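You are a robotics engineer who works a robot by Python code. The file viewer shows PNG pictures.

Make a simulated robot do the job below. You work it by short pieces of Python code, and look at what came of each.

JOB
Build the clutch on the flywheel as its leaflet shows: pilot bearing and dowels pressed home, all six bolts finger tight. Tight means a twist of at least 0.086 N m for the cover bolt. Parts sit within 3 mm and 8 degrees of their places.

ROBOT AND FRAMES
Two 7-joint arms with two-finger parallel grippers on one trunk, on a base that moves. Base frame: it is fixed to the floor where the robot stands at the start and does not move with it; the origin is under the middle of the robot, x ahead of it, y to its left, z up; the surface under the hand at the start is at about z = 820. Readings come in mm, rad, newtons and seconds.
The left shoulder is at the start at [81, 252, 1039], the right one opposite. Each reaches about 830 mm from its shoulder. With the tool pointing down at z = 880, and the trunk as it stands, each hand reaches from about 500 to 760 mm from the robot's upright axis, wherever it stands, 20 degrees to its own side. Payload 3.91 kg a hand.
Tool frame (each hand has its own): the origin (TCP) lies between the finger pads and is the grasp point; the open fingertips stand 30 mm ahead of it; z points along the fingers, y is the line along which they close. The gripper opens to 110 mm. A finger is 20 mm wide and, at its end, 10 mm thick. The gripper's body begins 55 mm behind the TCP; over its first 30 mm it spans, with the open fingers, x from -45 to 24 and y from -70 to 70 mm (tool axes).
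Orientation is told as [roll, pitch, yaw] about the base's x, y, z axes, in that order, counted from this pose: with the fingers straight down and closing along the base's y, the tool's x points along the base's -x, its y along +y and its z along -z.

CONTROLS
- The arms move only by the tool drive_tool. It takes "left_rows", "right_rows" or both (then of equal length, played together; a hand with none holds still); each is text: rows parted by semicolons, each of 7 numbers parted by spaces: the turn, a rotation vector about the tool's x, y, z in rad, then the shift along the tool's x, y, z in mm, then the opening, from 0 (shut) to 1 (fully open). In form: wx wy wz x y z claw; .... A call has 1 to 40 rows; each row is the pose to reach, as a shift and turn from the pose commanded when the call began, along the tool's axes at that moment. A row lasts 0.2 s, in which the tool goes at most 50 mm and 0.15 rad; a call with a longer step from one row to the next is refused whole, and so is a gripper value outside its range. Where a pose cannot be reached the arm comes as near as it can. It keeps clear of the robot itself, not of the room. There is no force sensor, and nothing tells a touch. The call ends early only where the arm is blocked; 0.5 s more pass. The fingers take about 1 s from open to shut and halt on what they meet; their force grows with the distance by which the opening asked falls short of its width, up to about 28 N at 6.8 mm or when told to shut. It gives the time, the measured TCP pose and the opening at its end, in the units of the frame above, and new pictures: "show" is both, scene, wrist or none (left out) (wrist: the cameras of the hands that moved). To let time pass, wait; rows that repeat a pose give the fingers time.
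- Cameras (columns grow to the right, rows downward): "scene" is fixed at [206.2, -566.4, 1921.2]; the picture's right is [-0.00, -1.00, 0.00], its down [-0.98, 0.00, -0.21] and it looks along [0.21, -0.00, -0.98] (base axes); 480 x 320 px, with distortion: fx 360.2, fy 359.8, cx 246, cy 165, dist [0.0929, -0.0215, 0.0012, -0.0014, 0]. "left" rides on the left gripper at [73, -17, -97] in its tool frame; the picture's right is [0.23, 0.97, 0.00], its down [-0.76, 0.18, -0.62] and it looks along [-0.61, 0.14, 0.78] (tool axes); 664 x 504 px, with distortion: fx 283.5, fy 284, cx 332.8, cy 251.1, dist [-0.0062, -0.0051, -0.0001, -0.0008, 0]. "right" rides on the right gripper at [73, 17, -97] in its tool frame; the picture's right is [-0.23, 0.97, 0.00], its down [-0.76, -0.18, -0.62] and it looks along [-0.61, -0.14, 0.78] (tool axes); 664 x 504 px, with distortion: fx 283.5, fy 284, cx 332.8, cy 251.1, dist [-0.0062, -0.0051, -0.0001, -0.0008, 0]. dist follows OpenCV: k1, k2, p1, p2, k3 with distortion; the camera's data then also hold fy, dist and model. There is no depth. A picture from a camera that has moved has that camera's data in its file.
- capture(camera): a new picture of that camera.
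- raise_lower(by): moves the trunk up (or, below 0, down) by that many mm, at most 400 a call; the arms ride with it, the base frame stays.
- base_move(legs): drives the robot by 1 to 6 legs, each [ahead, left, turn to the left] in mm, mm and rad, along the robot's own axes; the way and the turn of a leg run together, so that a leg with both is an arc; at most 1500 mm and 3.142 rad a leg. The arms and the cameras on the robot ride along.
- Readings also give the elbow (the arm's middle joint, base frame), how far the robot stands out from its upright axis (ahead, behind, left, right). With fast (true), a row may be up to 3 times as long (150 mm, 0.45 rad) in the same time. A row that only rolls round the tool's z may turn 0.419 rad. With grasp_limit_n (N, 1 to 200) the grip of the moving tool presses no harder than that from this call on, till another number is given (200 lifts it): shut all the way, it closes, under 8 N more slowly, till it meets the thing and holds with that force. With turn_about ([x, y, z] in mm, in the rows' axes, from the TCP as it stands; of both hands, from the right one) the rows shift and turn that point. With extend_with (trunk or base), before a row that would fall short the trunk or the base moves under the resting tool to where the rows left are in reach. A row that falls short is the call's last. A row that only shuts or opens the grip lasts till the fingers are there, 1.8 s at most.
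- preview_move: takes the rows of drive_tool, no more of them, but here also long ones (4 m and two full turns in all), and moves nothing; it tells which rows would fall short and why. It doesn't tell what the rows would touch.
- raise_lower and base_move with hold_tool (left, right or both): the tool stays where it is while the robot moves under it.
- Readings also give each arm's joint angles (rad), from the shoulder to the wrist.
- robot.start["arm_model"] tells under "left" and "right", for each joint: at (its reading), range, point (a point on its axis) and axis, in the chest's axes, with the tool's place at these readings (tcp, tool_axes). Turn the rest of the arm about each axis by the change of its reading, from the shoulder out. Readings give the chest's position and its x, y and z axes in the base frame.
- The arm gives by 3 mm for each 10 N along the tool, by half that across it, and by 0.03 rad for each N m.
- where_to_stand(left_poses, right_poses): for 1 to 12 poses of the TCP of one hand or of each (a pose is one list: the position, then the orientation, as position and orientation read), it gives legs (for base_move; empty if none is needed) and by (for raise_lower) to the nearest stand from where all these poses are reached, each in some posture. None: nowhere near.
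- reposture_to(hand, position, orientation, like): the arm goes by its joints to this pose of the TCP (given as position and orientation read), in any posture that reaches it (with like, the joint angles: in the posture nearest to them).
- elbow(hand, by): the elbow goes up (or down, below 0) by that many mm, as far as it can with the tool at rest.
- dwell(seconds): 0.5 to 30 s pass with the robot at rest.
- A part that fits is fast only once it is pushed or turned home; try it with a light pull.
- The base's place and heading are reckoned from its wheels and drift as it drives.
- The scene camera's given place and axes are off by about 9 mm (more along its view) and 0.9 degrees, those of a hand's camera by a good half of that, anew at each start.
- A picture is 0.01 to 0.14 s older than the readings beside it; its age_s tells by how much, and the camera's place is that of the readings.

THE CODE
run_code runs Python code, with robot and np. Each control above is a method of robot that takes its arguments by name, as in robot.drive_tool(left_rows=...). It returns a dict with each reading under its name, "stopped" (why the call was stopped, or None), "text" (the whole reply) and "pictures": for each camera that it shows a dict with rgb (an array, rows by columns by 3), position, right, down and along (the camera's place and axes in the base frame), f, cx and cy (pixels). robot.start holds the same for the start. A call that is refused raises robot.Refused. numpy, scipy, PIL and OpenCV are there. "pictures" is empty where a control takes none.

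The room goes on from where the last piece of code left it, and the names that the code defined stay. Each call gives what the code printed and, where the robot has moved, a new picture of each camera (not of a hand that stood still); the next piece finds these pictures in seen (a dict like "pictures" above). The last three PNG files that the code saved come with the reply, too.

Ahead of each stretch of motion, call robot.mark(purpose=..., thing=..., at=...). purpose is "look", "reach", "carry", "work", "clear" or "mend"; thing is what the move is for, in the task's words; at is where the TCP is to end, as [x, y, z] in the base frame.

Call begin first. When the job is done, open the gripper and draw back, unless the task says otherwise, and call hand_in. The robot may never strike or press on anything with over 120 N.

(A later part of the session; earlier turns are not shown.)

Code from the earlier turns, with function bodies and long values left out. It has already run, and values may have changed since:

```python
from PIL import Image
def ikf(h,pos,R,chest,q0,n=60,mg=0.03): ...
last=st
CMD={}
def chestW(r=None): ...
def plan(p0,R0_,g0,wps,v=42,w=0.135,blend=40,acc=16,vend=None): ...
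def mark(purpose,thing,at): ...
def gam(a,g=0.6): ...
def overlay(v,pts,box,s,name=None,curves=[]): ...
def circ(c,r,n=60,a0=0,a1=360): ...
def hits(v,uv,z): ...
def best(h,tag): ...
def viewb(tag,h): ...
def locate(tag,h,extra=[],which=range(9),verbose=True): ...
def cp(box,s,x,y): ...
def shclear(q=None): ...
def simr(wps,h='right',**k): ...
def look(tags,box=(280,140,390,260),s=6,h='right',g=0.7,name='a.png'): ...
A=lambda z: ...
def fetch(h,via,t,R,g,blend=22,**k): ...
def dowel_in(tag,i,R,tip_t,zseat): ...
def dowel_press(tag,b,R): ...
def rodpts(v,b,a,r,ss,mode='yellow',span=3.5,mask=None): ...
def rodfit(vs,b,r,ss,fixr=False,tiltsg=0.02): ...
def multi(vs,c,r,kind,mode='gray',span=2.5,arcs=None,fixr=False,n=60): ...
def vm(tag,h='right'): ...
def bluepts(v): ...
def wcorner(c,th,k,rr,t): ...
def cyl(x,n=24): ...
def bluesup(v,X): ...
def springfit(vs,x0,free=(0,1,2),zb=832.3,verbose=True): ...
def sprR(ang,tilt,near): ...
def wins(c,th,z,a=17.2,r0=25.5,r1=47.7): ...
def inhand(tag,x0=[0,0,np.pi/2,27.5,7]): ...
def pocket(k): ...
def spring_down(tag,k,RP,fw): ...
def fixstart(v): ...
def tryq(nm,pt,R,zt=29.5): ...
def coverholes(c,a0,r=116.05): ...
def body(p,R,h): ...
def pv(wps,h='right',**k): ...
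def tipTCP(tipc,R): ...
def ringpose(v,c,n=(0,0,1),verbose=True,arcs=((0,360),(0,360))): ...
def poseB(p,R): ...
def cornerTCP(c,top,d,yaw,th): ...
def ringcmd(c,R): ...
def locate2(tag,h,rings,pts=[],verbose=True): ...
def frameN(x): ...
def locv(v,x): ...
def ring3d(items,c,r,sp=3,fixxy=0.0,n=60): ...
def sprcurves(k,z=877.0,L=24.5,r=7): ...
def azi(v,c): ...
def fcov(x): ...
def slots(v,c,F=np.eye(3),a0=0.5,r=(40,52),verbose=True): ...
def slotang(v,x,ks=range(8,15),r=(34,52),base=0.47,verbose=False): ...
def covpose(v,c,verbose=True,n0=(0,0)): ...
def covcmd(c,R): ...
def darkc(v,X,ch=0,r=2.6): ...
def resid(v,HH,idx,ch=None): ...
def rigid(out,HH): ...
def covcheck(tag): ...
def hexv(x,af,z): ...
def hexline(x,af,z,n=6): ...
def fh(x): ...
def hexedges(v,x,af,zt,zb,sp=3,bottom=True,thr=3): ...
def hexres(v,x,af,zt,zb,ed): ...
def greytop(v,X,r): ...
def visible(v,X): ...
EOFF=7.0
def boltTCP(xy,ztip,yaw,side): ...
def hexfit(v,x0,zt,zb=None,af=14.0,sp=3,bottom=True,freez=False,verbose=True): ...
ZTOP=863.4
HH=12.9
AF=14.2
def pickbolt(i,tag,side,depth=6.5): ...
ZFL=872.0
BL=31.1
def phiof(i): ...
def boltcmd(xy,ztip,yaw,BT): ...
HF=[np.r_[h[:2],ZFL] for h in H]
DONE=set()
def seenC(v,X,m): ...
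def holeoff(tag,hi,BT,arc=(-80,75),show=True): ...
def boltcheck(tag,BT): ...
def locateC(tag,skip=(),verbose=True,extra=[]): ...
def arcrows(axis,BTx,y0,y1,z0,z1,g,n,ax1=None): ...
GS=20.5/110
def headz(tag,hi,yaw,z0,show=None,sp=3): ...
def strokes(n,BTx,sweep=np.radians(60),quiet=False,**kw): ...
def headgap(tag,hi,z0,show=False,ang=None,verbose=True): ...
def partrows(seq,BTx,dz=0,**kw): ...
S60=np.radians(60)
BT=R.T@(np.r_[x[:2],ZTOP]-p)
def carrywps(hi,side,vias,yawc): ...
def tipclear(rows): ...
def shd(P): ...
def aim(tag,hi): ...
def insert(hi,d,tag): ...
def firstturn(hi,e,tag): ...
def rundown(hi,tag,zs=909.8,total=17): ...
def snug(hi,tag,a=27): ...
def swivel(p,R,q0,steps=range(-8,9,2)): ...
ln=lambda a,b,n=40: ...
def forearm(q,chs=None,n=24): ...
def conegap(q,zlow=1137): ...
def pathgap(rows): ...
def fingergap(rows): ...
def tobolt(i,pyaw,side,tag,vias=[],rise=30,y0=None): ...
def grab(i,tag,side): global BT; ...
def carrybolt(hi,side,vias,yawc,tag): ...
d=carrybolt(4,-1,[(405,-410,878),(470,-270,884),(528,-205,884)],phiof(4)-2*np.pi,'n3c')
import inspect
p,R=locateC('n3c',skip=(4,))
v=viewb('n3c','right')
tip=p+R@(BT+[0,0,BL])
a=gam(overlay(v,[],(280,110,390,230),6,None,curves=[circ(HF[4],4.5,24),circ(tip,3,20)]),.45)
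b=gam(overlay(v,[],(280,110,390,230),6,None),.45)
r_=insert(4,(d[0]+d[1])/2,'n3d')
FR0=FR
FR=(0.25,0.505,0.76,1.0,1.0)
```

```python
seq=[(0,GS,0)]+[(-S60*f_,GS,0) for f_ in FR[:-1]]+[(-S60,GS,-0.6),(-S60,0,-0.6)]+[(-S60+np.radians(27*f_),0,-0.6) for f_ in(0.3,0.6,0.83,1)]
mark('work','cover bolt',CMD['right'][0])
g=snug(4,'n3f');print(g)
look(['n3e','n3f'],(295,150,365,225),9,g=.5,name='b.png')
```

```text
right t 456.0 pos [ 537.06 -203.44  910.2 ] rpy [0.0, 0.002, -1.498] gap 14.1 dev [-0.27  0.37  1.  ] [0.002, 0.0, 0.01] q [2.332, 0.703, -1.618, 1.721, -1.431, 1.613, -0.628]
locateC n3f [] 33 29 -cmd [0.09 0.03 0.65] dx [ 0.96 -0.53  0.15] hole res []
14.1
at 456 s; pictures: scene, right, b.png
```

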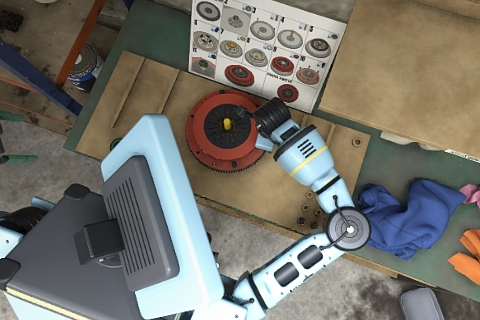

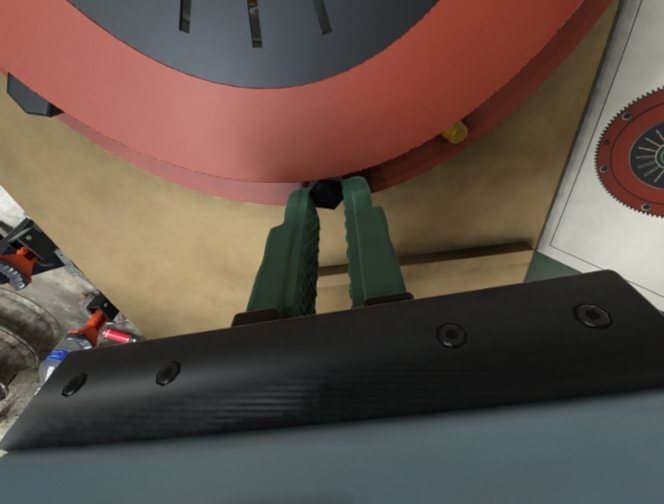

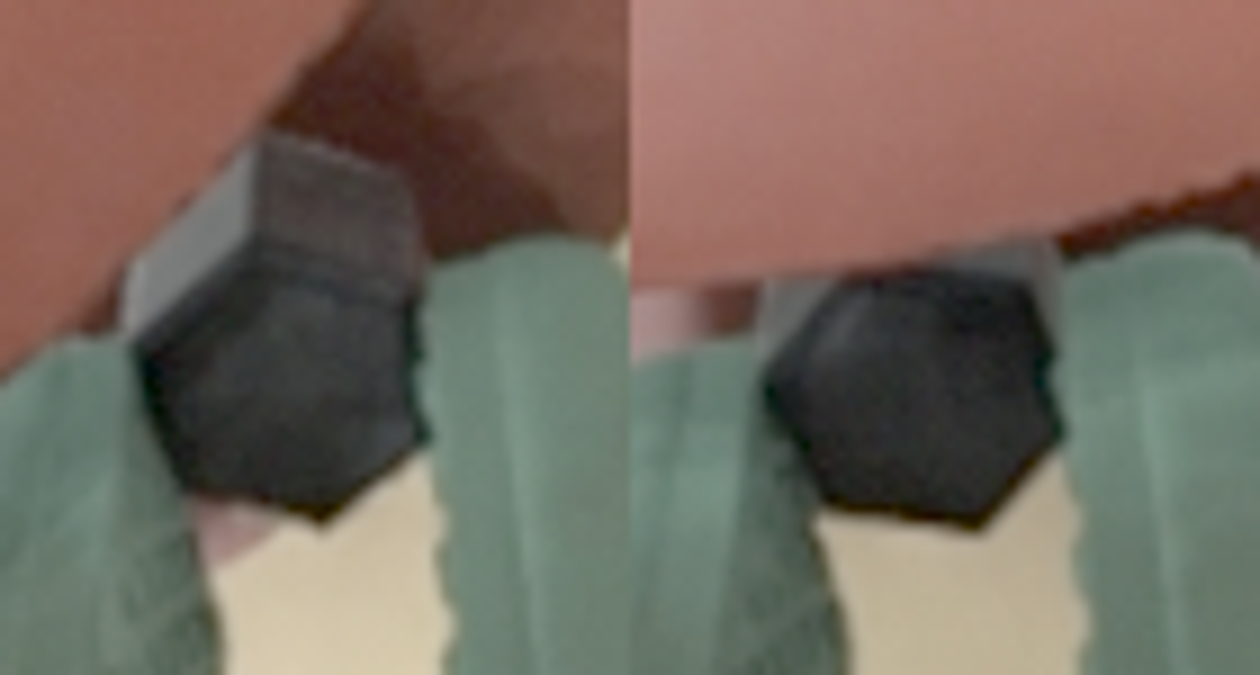

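```python
DONE.add(4);FR=FR0
ok=tobolt(3,-59.5,1,'n4a',vias=[(490,-250,928)],rise=16);print(ok)
```

```text
10 every row is in reach shelf gap 17 fingers to tool, drum [108.7  15.7]
right t 459.5 pos [ 349.74 -375.98  905.6 ] rpy [0.003, 0.0, -1.041] gap 24.1 dev [-0.91 -1.34 -0.8 ] [0.002, -0.003, -0.003] q [2.354, 1.511, -1.543, 2.363, -1.407, 1.714, -1.239]
True
at 460 s; pictures: scene, right
```

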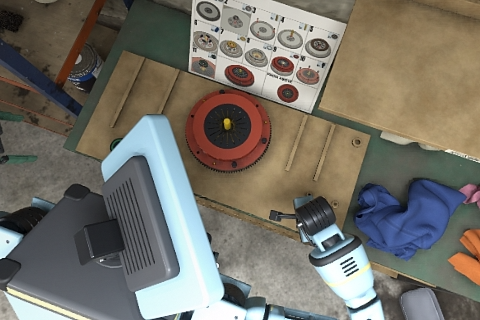

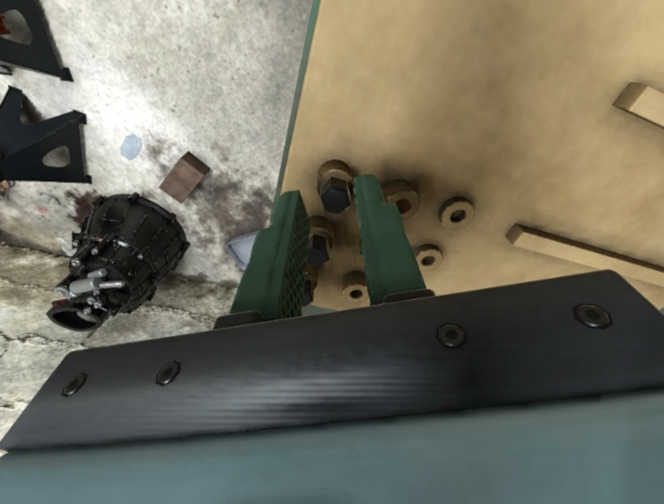

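```python
grab(3,'n4a',1);print(BT,last['right_finger_gap'])
```

```text
hex [ 353.98 -381.55] ang 32.0 dz -0.00 24 res 0.24
to go [ 0.05  0.84 19.22]
right t 460.8 pos [ 350.09 -373.19  886.4 ] rpy [0.001, 0.0, -1.041] gap 13.6 dev [-1.1   1.1  -0.78] [0.001, -0.001, -0.003] q [2.309, 1.515, -1.567, 2.375, -1.456, 1.669, -1.237]
hex [ 354.55 -380.54] ang 30.3 dz -0.00 14 res 0.22
in tool [-8.12  0.44 23.22]
[-8.12  0.   23.22] 13.6
at 461 s; pictures: scene, right, a.png
```

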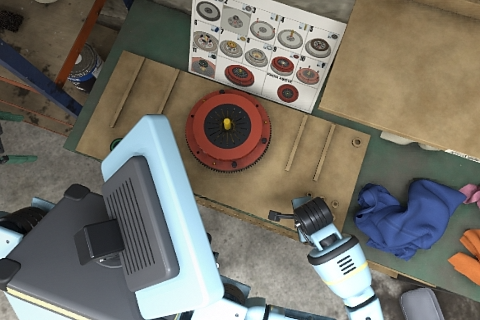

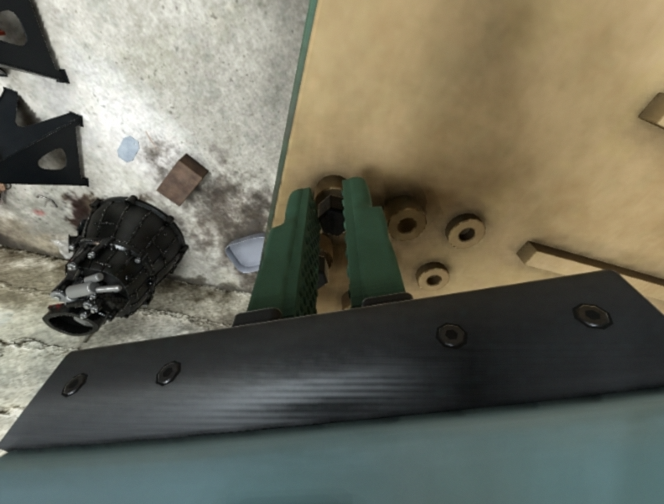

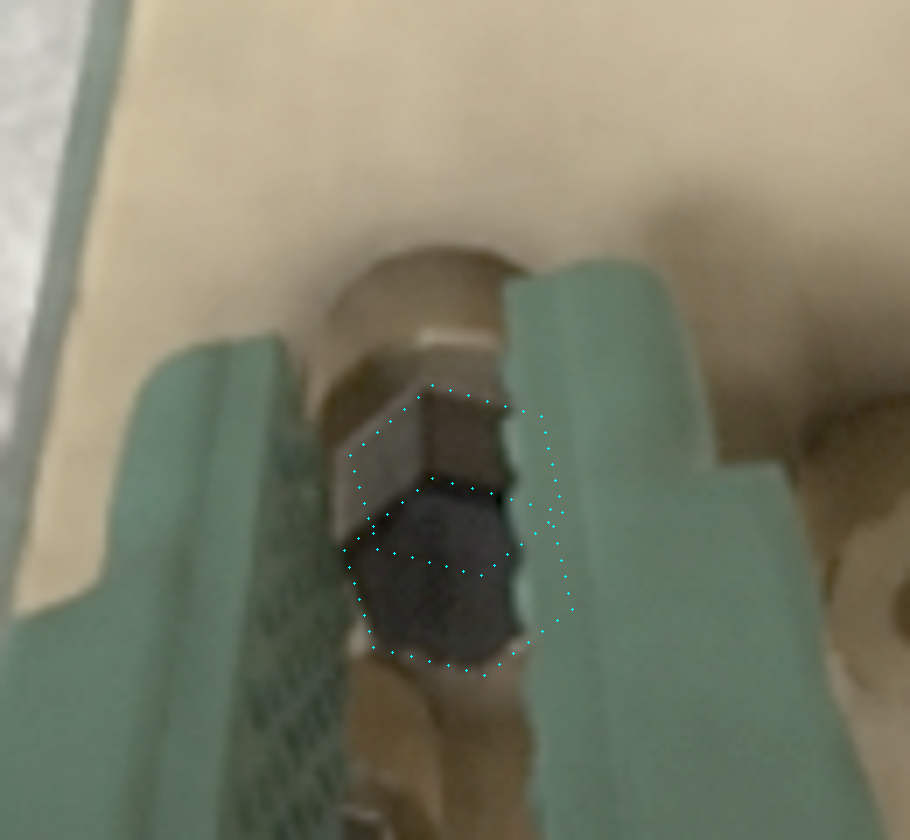

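```python
print(np.degrees(phiof(7)-np.pi))
d=carrybolt(7,1,[(385,-320,900),(445,-170,913),(505,0,913),(534,40,905)],phiof(7)-np.pi,'n4c')
```

```text
-89.42553272839655
16 every row is in reach tip clear [ 6.  5. 16. 27.] shelf gap 83 fingers [30.1  3.8]
right t 464.4 pos [532.59  42.61 930.9 ] rpy [0.003, 0.0, -1.041] gap 13.6 dev [ 1.76  0.61 -0.42] [0.002, -0.003, -0.004] q [2.381, 0.042, -1.611, 1.299, -1.354, 1.597, -0.846]
locateC n4c [8] 23 23 -cmd [ 1.5  -0.17 -0.45] dx [ 0.37 -0.67  0.06] hole res [0.02 0.06]
tip-hole by pose [ 1.62 -0.13  4.55] by its edge [ 1.33 -0.14  4.55] 20 0.07
at 464 s; pictures: scene, right, a.png
```

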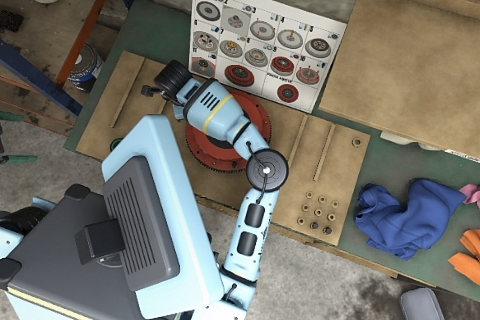

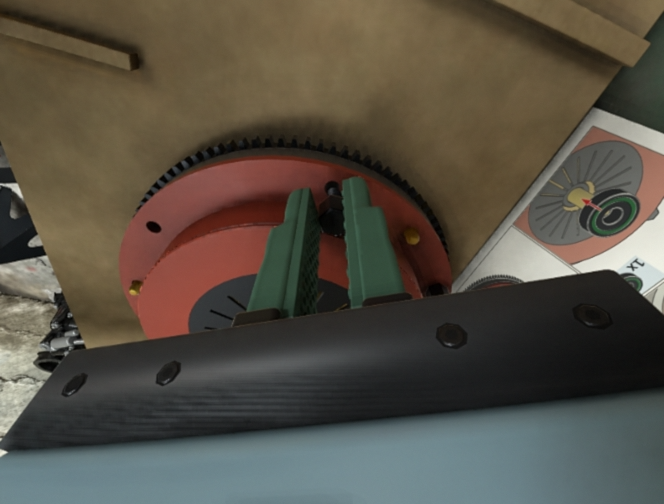

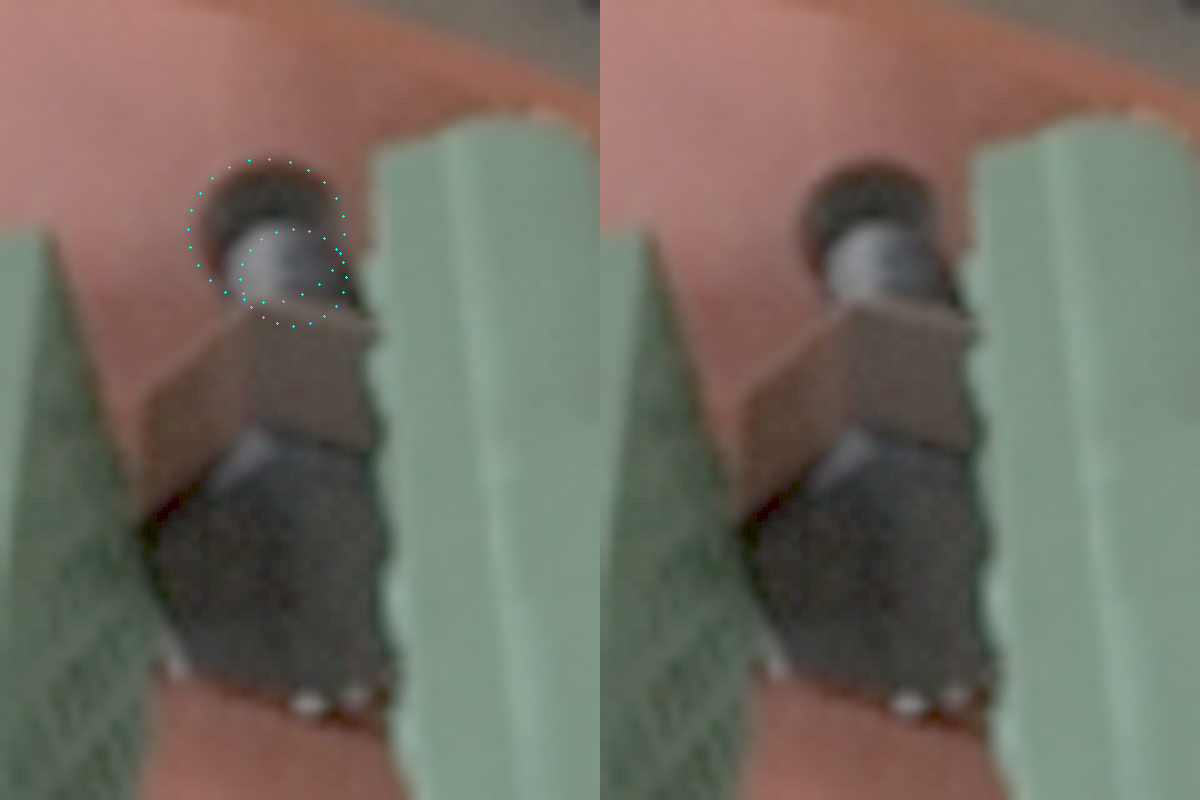

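```python
mark('carry','cover bolt',CMD['right'][0]-[0,0,21])
r_=insert(7,(d[0]+d[1])/2*[0.9,1,1],'n4d');print(r_)
look(['n4d','n4d1'] if r_ else ['n4d'],(290,150,380,260),6,g=.5,name='b.png')
```

```text
right t 465.8 pos [528.55  42.28 917.6 ] rpy [0.003, -0.002, -1.041] gap 13.6 dev [-1.21  0.17 -0.67] [-0.0, -0.004, -0.004] q [2.363, 0.045, -1.623, 1.316, -1.368, 1.58, -0.836]
locateC n4d [8] 19 14 -cmd [ 0.75 -0.44 -0.08] dx [ 0.89 -0.94  0.36] hole res [0.02 0.05]
tip-hole [-0.18 -0.33 -8.11]
right t 468.9 pos [539.01  41.7  912.9 ] rpy [0.0, 0.001, -2.083] gap 13.6 dev [ 1.05 -0.66  2.68] [0.001, -0.0, 0.001] q [2.384, 0.031, -1.686, 1.276, -1.328, 1.532, 0.166]
locateC n4d1 [] 18 18 -cmd [ 1.51 -0.82  2.18] dx [0.74 0.09 0.2 ] hole res []
head gap by grip 4.3
n4d1 gap 5.00 dy 0.85 hex vs pads 1.8 deg 15 res 0.18 in tool [-7.93  0.07 22.49]
(np.float64(4.999124099720461), np.float64(1.819919437983434))
at 469 s; pictures: scene, right, a.png, b.png
```

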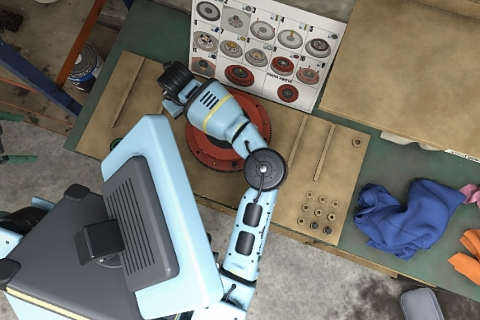

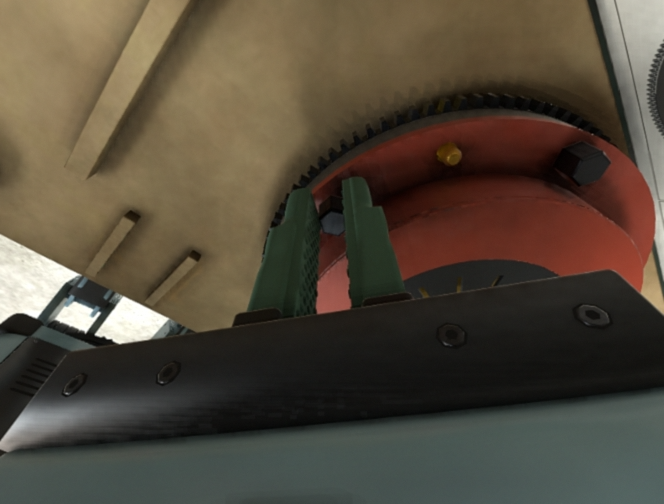

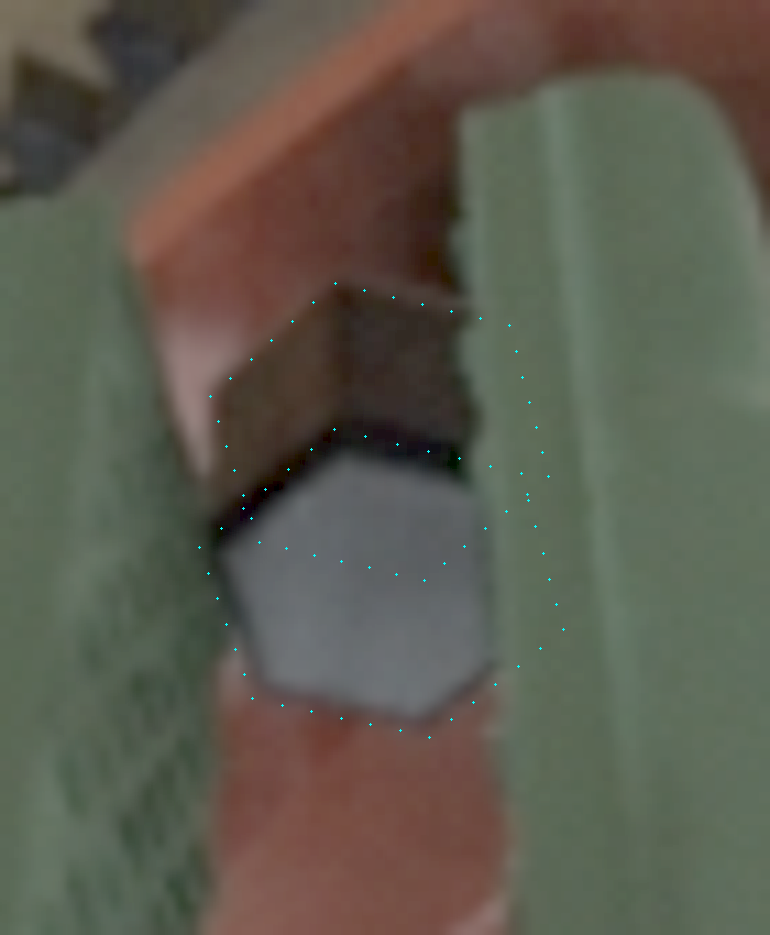

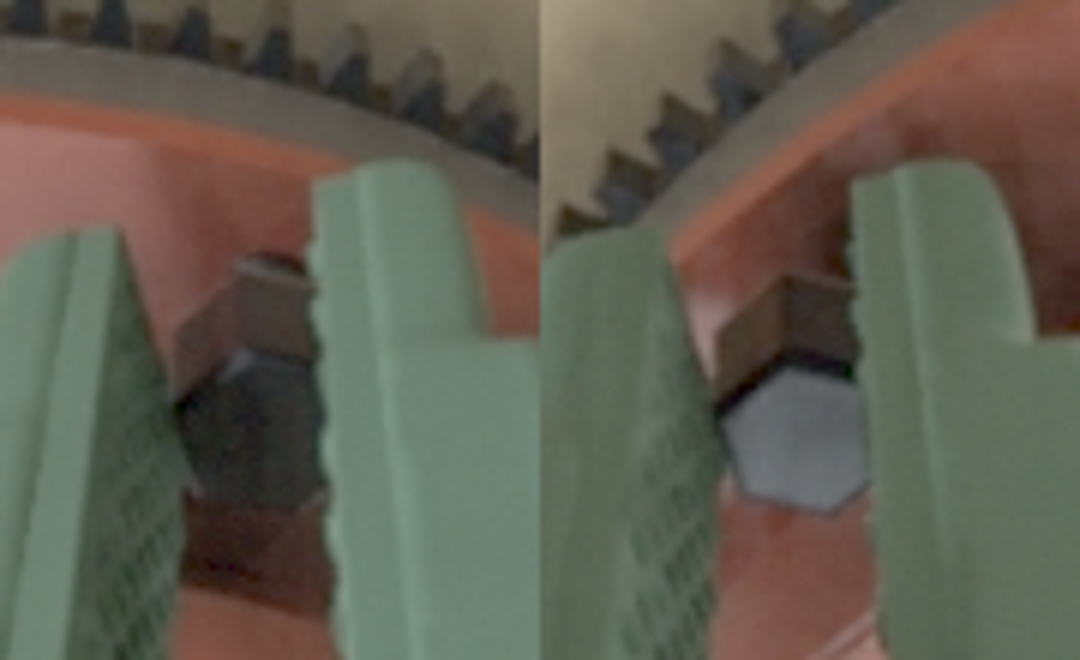

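```python
FR=(0.25,0.505,0.76,1.0,1.0);BT[0]=-7.35
mark('work','cover bolt',CMD['right'][0])
ok=rundown(7,'n4e');print(ok)
```

```text
4 strokes: finger gap 13.6 p-cmd [ 1.02  0.03 -0.54] n4e gap 4.01 dy -0.03 hex vs pads 2.3 deg 15 res 0.01 in tool [-8.42  0.02 20.34]
7 strokes: finger gap 13.6 p-cmd [ 0.91 -0.48  0.19] n4e gap 3.30 dy 0.03 hex vs pads 0.8 deg 15 res 0.19 in tool [-7.98 -0.04 21.76]
10 strokes: finger gap 13.6 p-cmd [ 1.25 -0.4  -0.76] n4e gap 2.95 dy 0.37 hex vs pads -0.1 deg 14 res 0.17 in tool [-8.18  0.02 21.18]
13 strokes: finger gap 13.6 p-cmd [ 1.01 -0.01 -0.4 ] n4e gap 2.38 dy 0.12 hex vs pads -0.0 deg 12 res 0.08 in tool [-8.44  0.12 22.09]
16 strokes: finger gap 13.6 p-cmd [ 1.03 -0.78 -1.  ] n4e gap 1.76 dy 0.39 hex vs pads 3.3 deg 11 res 0.13 in tool [-7.78  0.15 22.11]
18 strokes: finger gap 13.6 p-cmd [ 0.75 -0.53 -1.09] n4e gap 1.42 dy -0.06 hex vs pads 3.3 deg 11 res 0.18 in tool [-7.94  0.02 22.33]
True
at 523 s; pictures: scene, right, a.png
```

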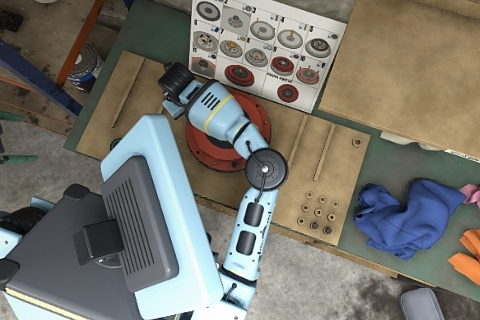

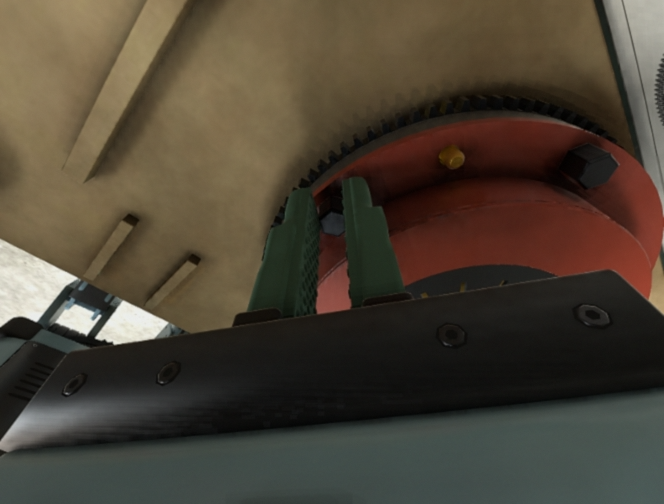

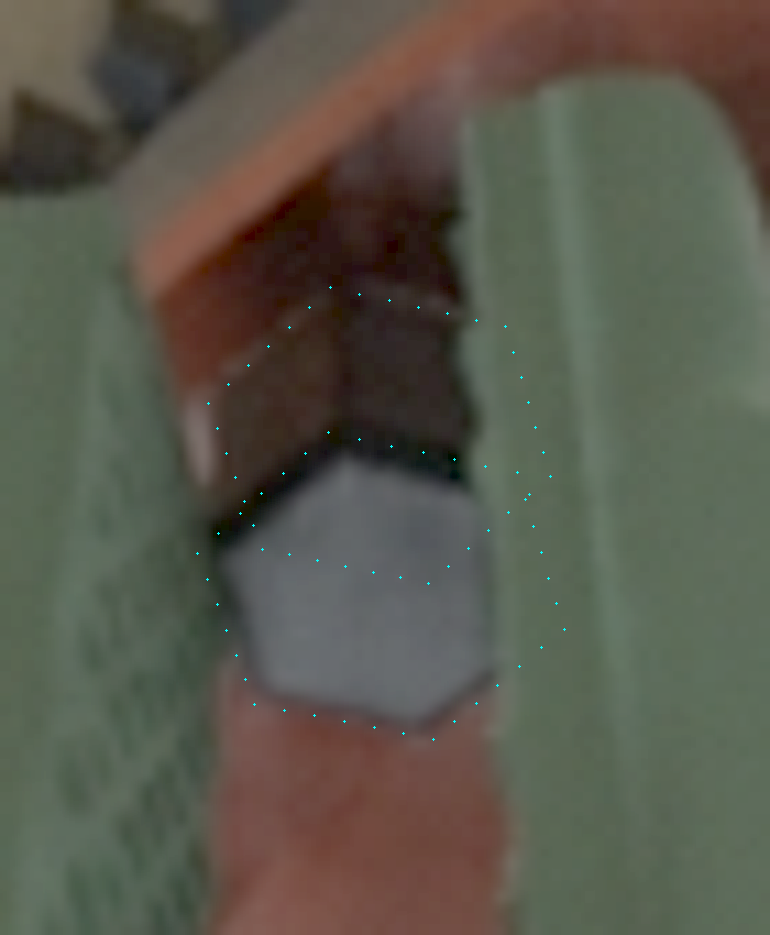

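```python
mark('work','cover bolt',CMD['right'][0])
g=snug(7,'n4f');print(g)
look(['n4e','n4f'],(300,175,370,250),9,g=.5,name='b.png')
```

```text
right t 526.4 pos [533.4   44.73 909.5 ] rpy [-0.001, 0.001, -1.5] gap 13.9 dev [-0.5   1.43  0.3 ] [0.001, 0.001, 0.008] q [2.349, 0.037, -1.644, 1.297, -1.37, 1.56, -0.391]
locateC n4f [8] 13 0 -cmd [ 1.   -0.32 -0.47] dx [ 1.14 -0.58  0.04] hole res [0.07 0.04]
13.9
at 526 s; pictures: scene, right, b.png
```

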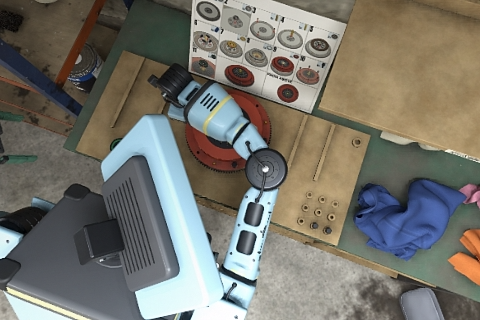

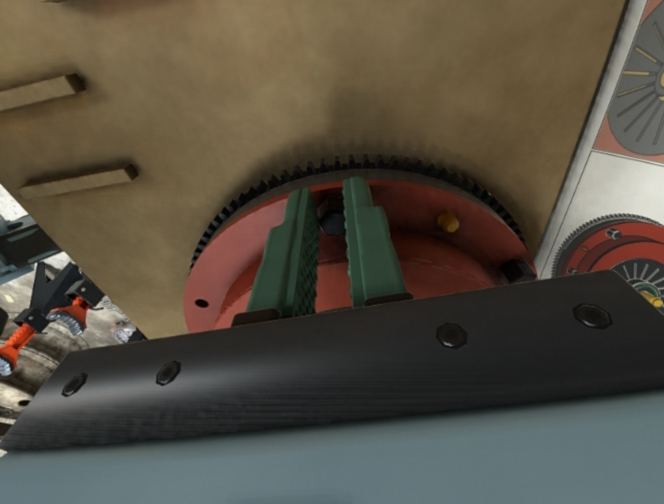

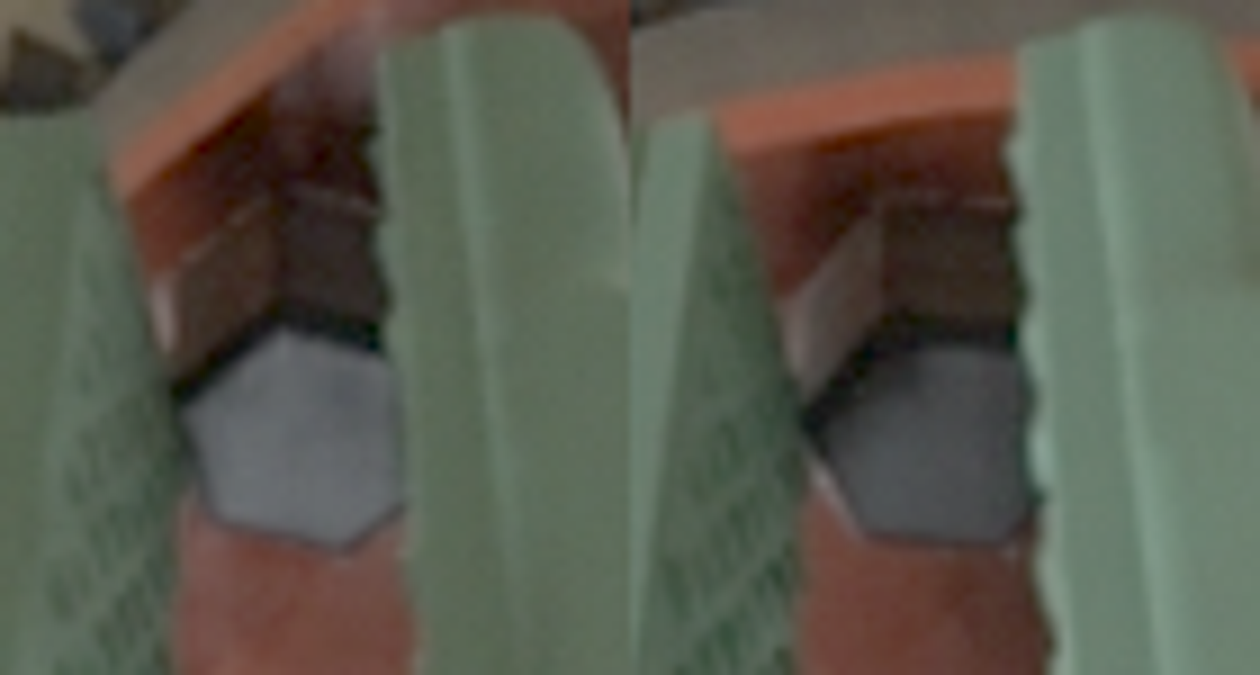

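```python
DONE.add(7);FR=FR0
ok=tobolt(4,0.5,-1,'n5a',vias=[(495,-10,945),(415,-240,942)],rise=33);print(ok)
```

```text
16 every row is in reach shelf gap 82 fingers to tool, drum [25.5  8. ]
right t 530.5 pos [ 359.84 -422.81  906.4 ] rpy [0.004, -0.002, 0.006] gap 24.4 dev [-1.83 -2.19  0.  ] [0.004, -0.002, -0.003] q [2.278, 1.583, -1.477, 2.251, -1.435, 1.731, -2.47]
True
at 530 s; pictures: scene, right
```

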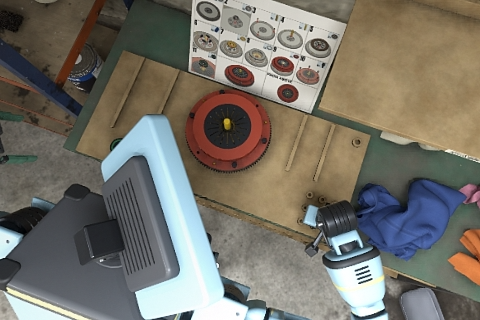

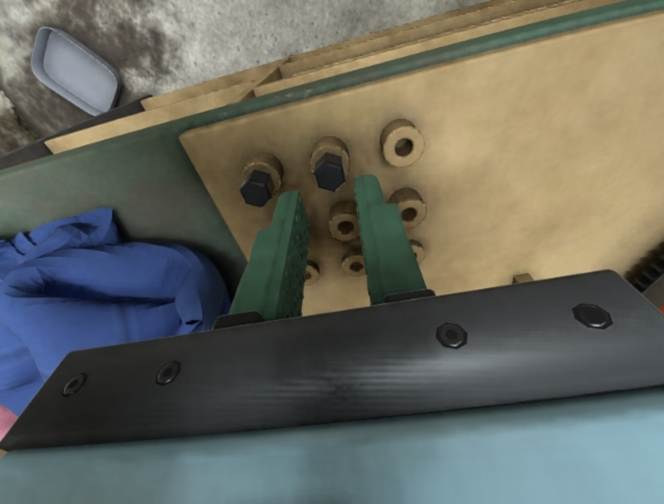

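```python
grab(4,'n5a',-1);print(BT,last['right_finger_gap'])
Image.fromarray(gam(overlay(vm('n5b'),[],(280,120,400,240),7,None),.55)).save('b.png')
```

```text
hex [ 353.14 -421.91] ang 30.8 dz -0.00 24 res 0.24
to go [-0.42  0.97 19.85]
right t 531.7 pos [ 362.09 -421.11  887.2 ] rpy [0.001, -0.001, 0.012] gap 13.7 dev [ 0.11 -1.23  0.65] [0.001, -0.001, 0.003] q [2.234, 1.588, -1.501, 2.265, -1.478, 1.679, -2.473]
hex [ 353.16 -424.74] ang 34.2 dz -0.00 8 res 0.18
in tool [ 8.3  -4.03 23.64]
[ 8.3   0.   23.64] 13.7
at 532 s; pictures: scene, right, a.png, b.png
```

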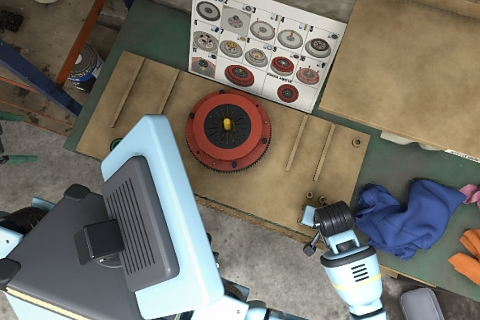

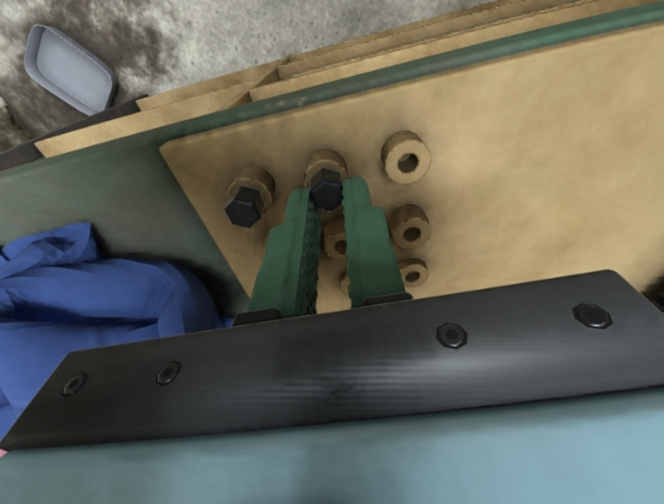

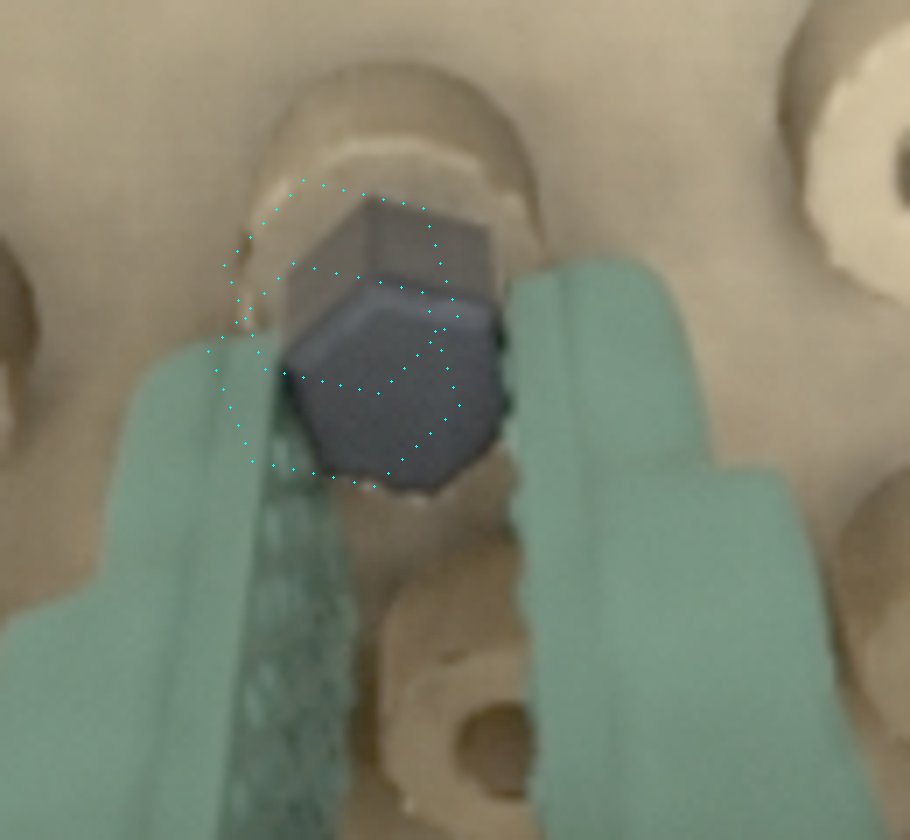

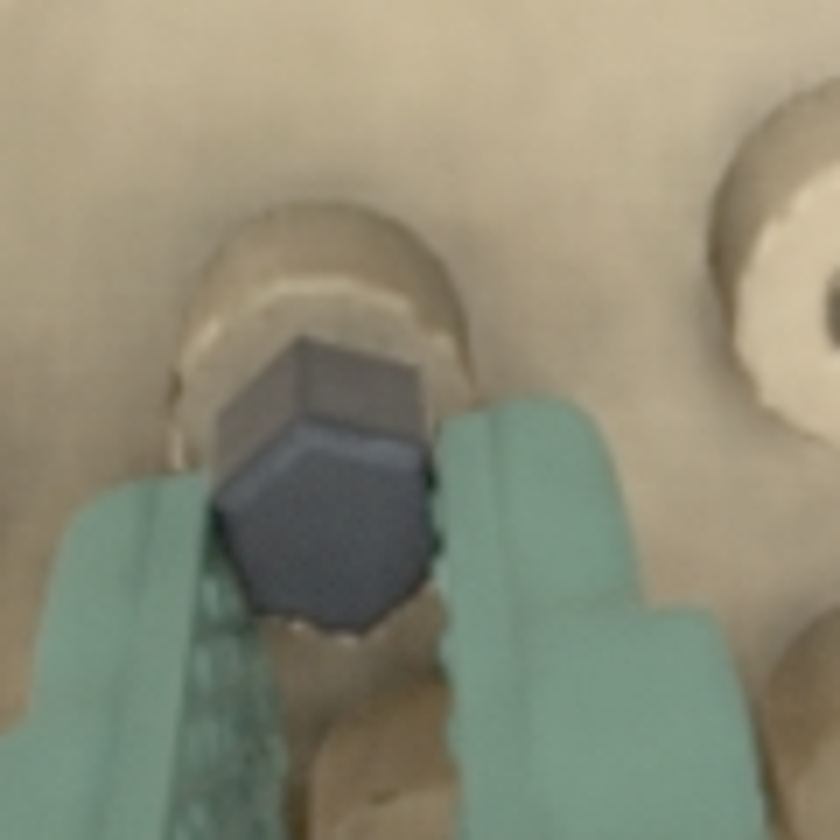

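```python
v=vm('n5b');p,R=best('right','n5b')
x0=p+R@np.array([7.7,0,23.4]);x,z=hexfit(v,np.r_[x0[:2],np.radians(30.5)],ZTOP,af=AF);BT=R.T@(np.r_[x[:2],ZTOP]-p);print(BT);BT[1]=0
Image.fromarray(gam(overlay(v,[],(270,140,400,260),7,None,curves=[hexline(x,AF,ZTOP),hexline(x,AF,ZTOP-HH)]),.55)).save('a.png')
print(np.degrees(phiof(5)-2*np.pi))
for vias in ([(400,-335,900),(480,-220,913),(590,-150,913),(641,-140,906)],[(400,-335,900),(490,-190,913),(590,-135,913),(641,-140,906)]):
    wps,t=carrywps(5,-1,vias,phiof(5)-2*np.pi);rows=plan(*CMD['right'],0,wps,blend=12);print(len(rows),pv(wps,blend=12),tipclear(rows),pathgap(rows),fingergap(rows))
```

```text
hex [ 355.01 -421.1 ] ang 31.2 dz -0.00 16 res 0.08
[ 6.4  -0.41 23.64]
-29.42553272839648
15 every row is in reach [ 6.  5. 48. 26.] 5.213135426336887 [55.8  3.2]
16 every row is in reach [ 5.  5. 34. 28.] 13.918499110847321 [41.4  3.2]
at 532 s; pictures: scene, a.png
```

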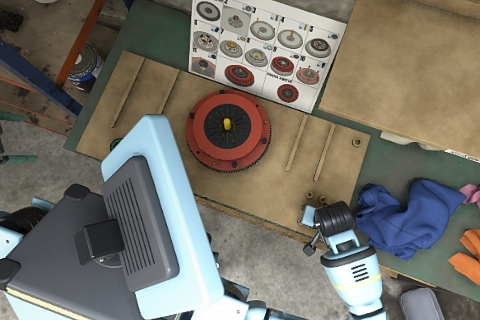

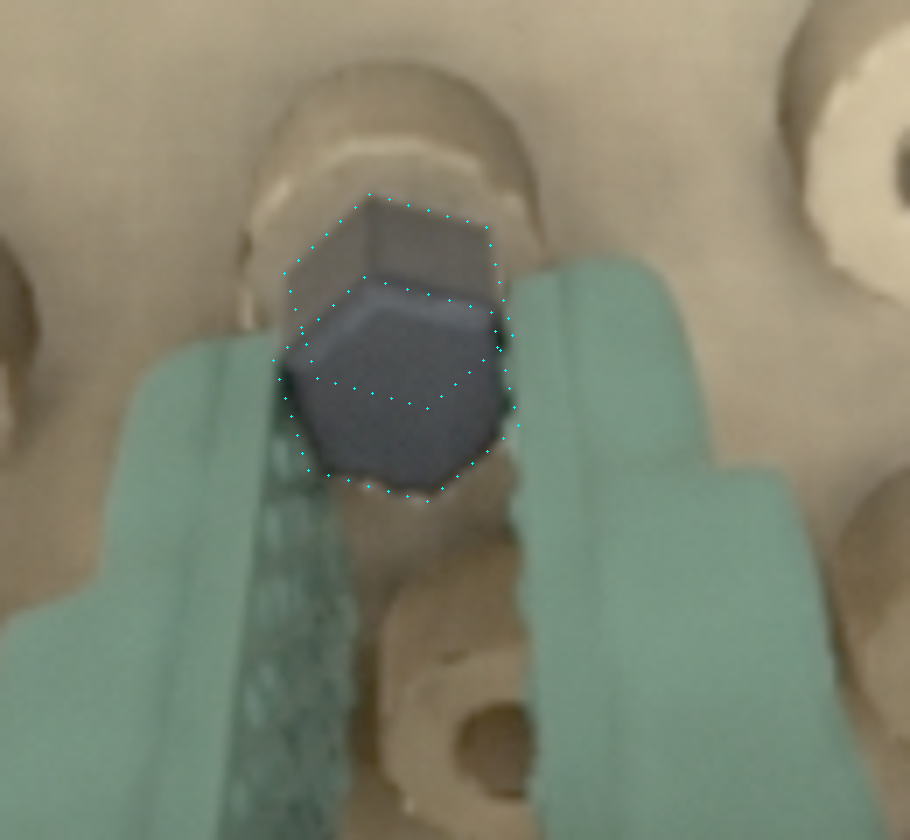

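```python
BT=np.array([6.6,0,23.3])
def gaps(rows):
    q=np.array(last['right_joint angles']);ch=chestW();o=[]
    for p_,R_,g_ in rows:
        q,e=ikf('right',p_,R_,ch,q);o.append(round(conegap(q)))
    return o
for vias in ([(400,-335,900),(490,-190,913),(590,-135,913),(641,-140,906)],[(395,-335,900),(480,-190,911),(585,-122,910),(639,-136,906)],[(395,-335,900),(475,-190,911),(570,-125,910),(610,-120,908),(639,-135,906)]):
    wps,t=carrywps(5,-1,vias,phiof(5)-2*np.pi);rows=plan(*CMD['right'],0,wps,blend=12);print(len(rows),pv(wps,blend=12),tipclear(rows),pathgap(rows),fingergap(rows),gaps(rows))
```

```text
16 every row is in reach [ 5.  5. 34. 28.] 13.898871153006679 [41.5  2.9] [180, 173, 158, 137, 116, 94, 74, 61, 39, 21, 16, 23, 18, 16, 19, 23]
16 every row is in reach [ 4.  5. 23. 26.] 17.333434841530398 [30.1  2.9] [180, 173, 158, 138, 118, 96, 79, 63, 42, 26, 21, 30, 20, 17, 20, 23]
16 every row is in reach [ 4.  5. 18. 28.] 17.739350028121013 [24.7  2.9] [180, 173, 158, 138, 118, 97, 81, 63, 43, 29, 25, 30, 21, 18, 20, 23]
at 532 s; pictures: scene
```

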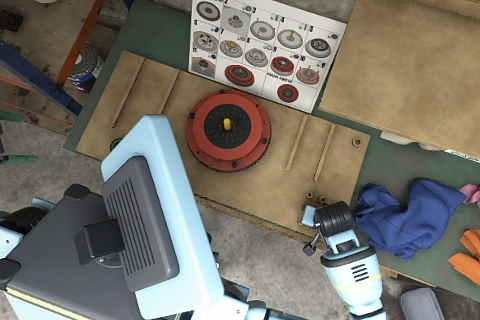

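```python
d=carrybolt(5,-1,[(395,-335,900),(480,-190,912),(585,-122,911),(640,-137,907)],phiof(5)-2*np.pi,'n5c')
v=viewb('n5c','right');p,R=best('right','n5c');tip=p+R@(BT+[0,0,BL])
a=gam(overlay(v,[],(280,110,390,230),6,None,curves=[circ(HF[5],4.5,24),circ(tip,3,20)]),.45);b=gam(overlay(v,[],(280,110,390,230),6,None),.45)
Image.fromarray(np.hstack([a,b])).save('a.png')
```

```text
16 every row is in reach tip clear [ 6.  5. 23. 27.] shelf gap 17 fingers [29.7  2.9]
right t 535.3 pos [ 642.12 -139.18  931.4 ] rpy [0.002, -0.003, 0.012] gap 13.7 dev [-1.64 -1.25  0.  ] [0.002, -0.003, 0.002] q [2.299, 0.316, -1.543, 1.089, -1.487, 1.689, -2.375]
locateC n5c [] 37 34 -cmd [-0.96 -0.89 -0.02] dx [0.28 0.13 0.24] hole res []
tip-hole by pose [-0.79 -0.78  4.96] by its edge [-1.07 -0.58  4.96] 20 0.19
at 535 s; pictures: scene, right, a.png
```

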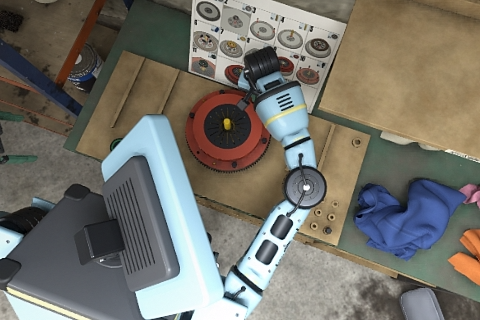

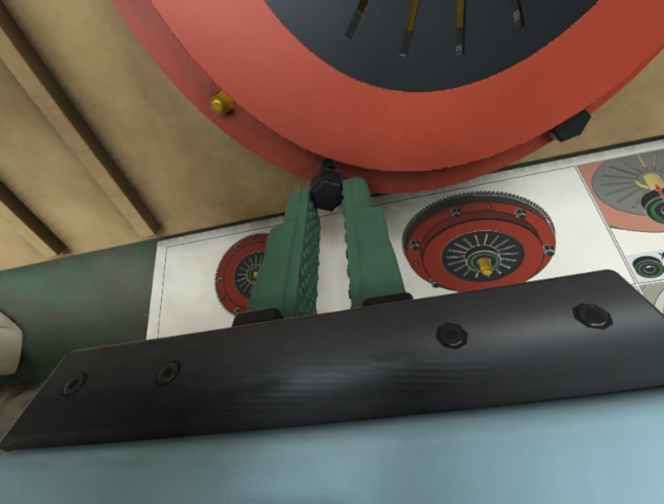

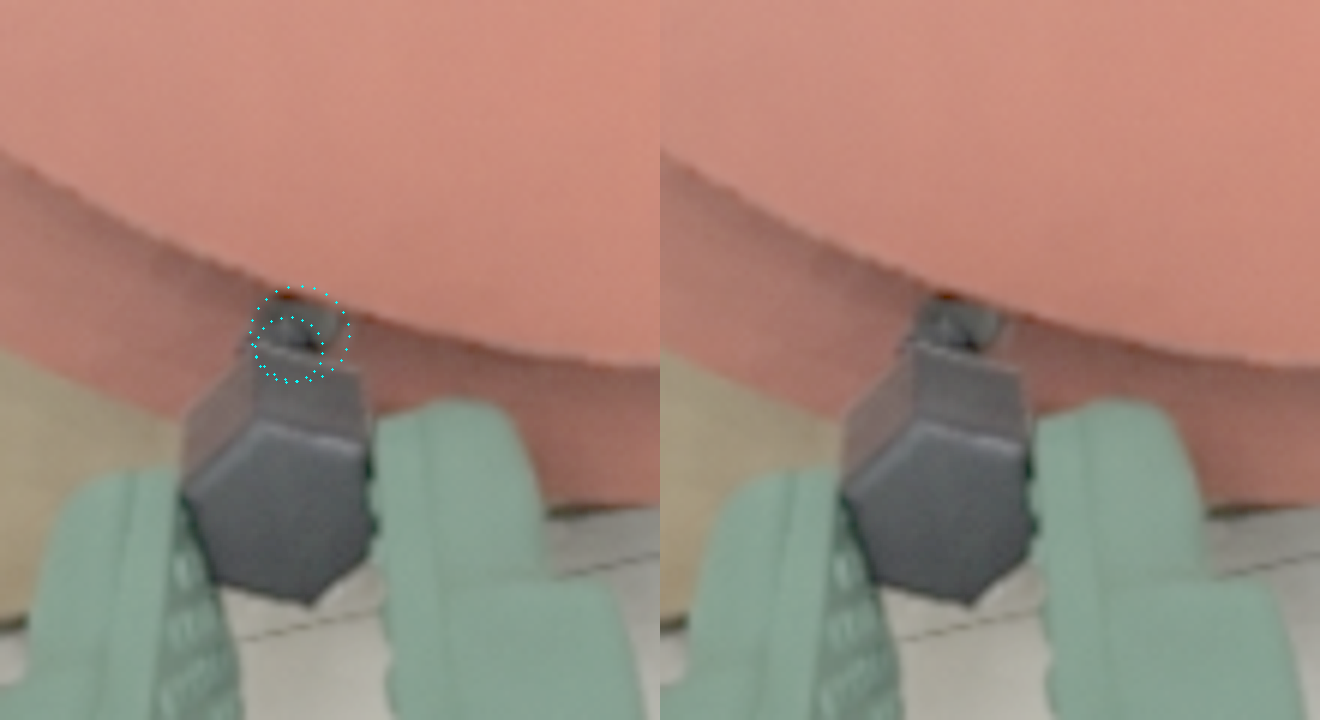

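```python
mark('carry','cover bolt',CMD['right'][0]-[0,0,21])
r_=insert(5,(d[0]+d[1])/2,'n5d');print(r_)
look(['n5d','n5d1'] if r_ else ['n5d'],(280,110,390,230),6,g=.5,name='b.png')
```

```text
right t 536.9 pos [ 643.97 -137.84  916.6 ] rpy [0.002, -0.001, 0.012] gap 13.7 dev [-0.53 -0.47 -1.34] [0.002, -0.001, 0.002] q [2.278, 0.314, -1.55, 1.087, -1.497, 1.67, -2.379]
locateC n5d [] 34 33 -cmd [ 0.07 -0.61 -0.53] dx [ 0.2  -0.58  0.17] hole res []
tip-hole [ 0.93  0.03 -9.  ]
right t 539.9 pos [ 640.82 -143.4   912.3 ] rpy [0.003, -0.002, -1.033] gap 13.6 dev [ 0.01 -0.26  2.  ] [-0.0, -0.004, 0.004] q [2.288, 0.34, -1.588, 1.126, -1.475, 1.644, -1.323]
locateC n5d1 [] 23 36 -cmd [-0.21 -0.96  2.02] dx [ 0.28 -0.78  0.18] hole res []
head gap by grip 4.1
n5d1 gap 4.41 dy -0.42 hex vs pads 3.9 deg 21 res 0.53 in tool [ 7.05 -0.3  23.  ]
(np.float64(4.414187680610212), np.float64(3.924686154795347))
at 540 s; pictures: scene, right, a.png, b.png
```

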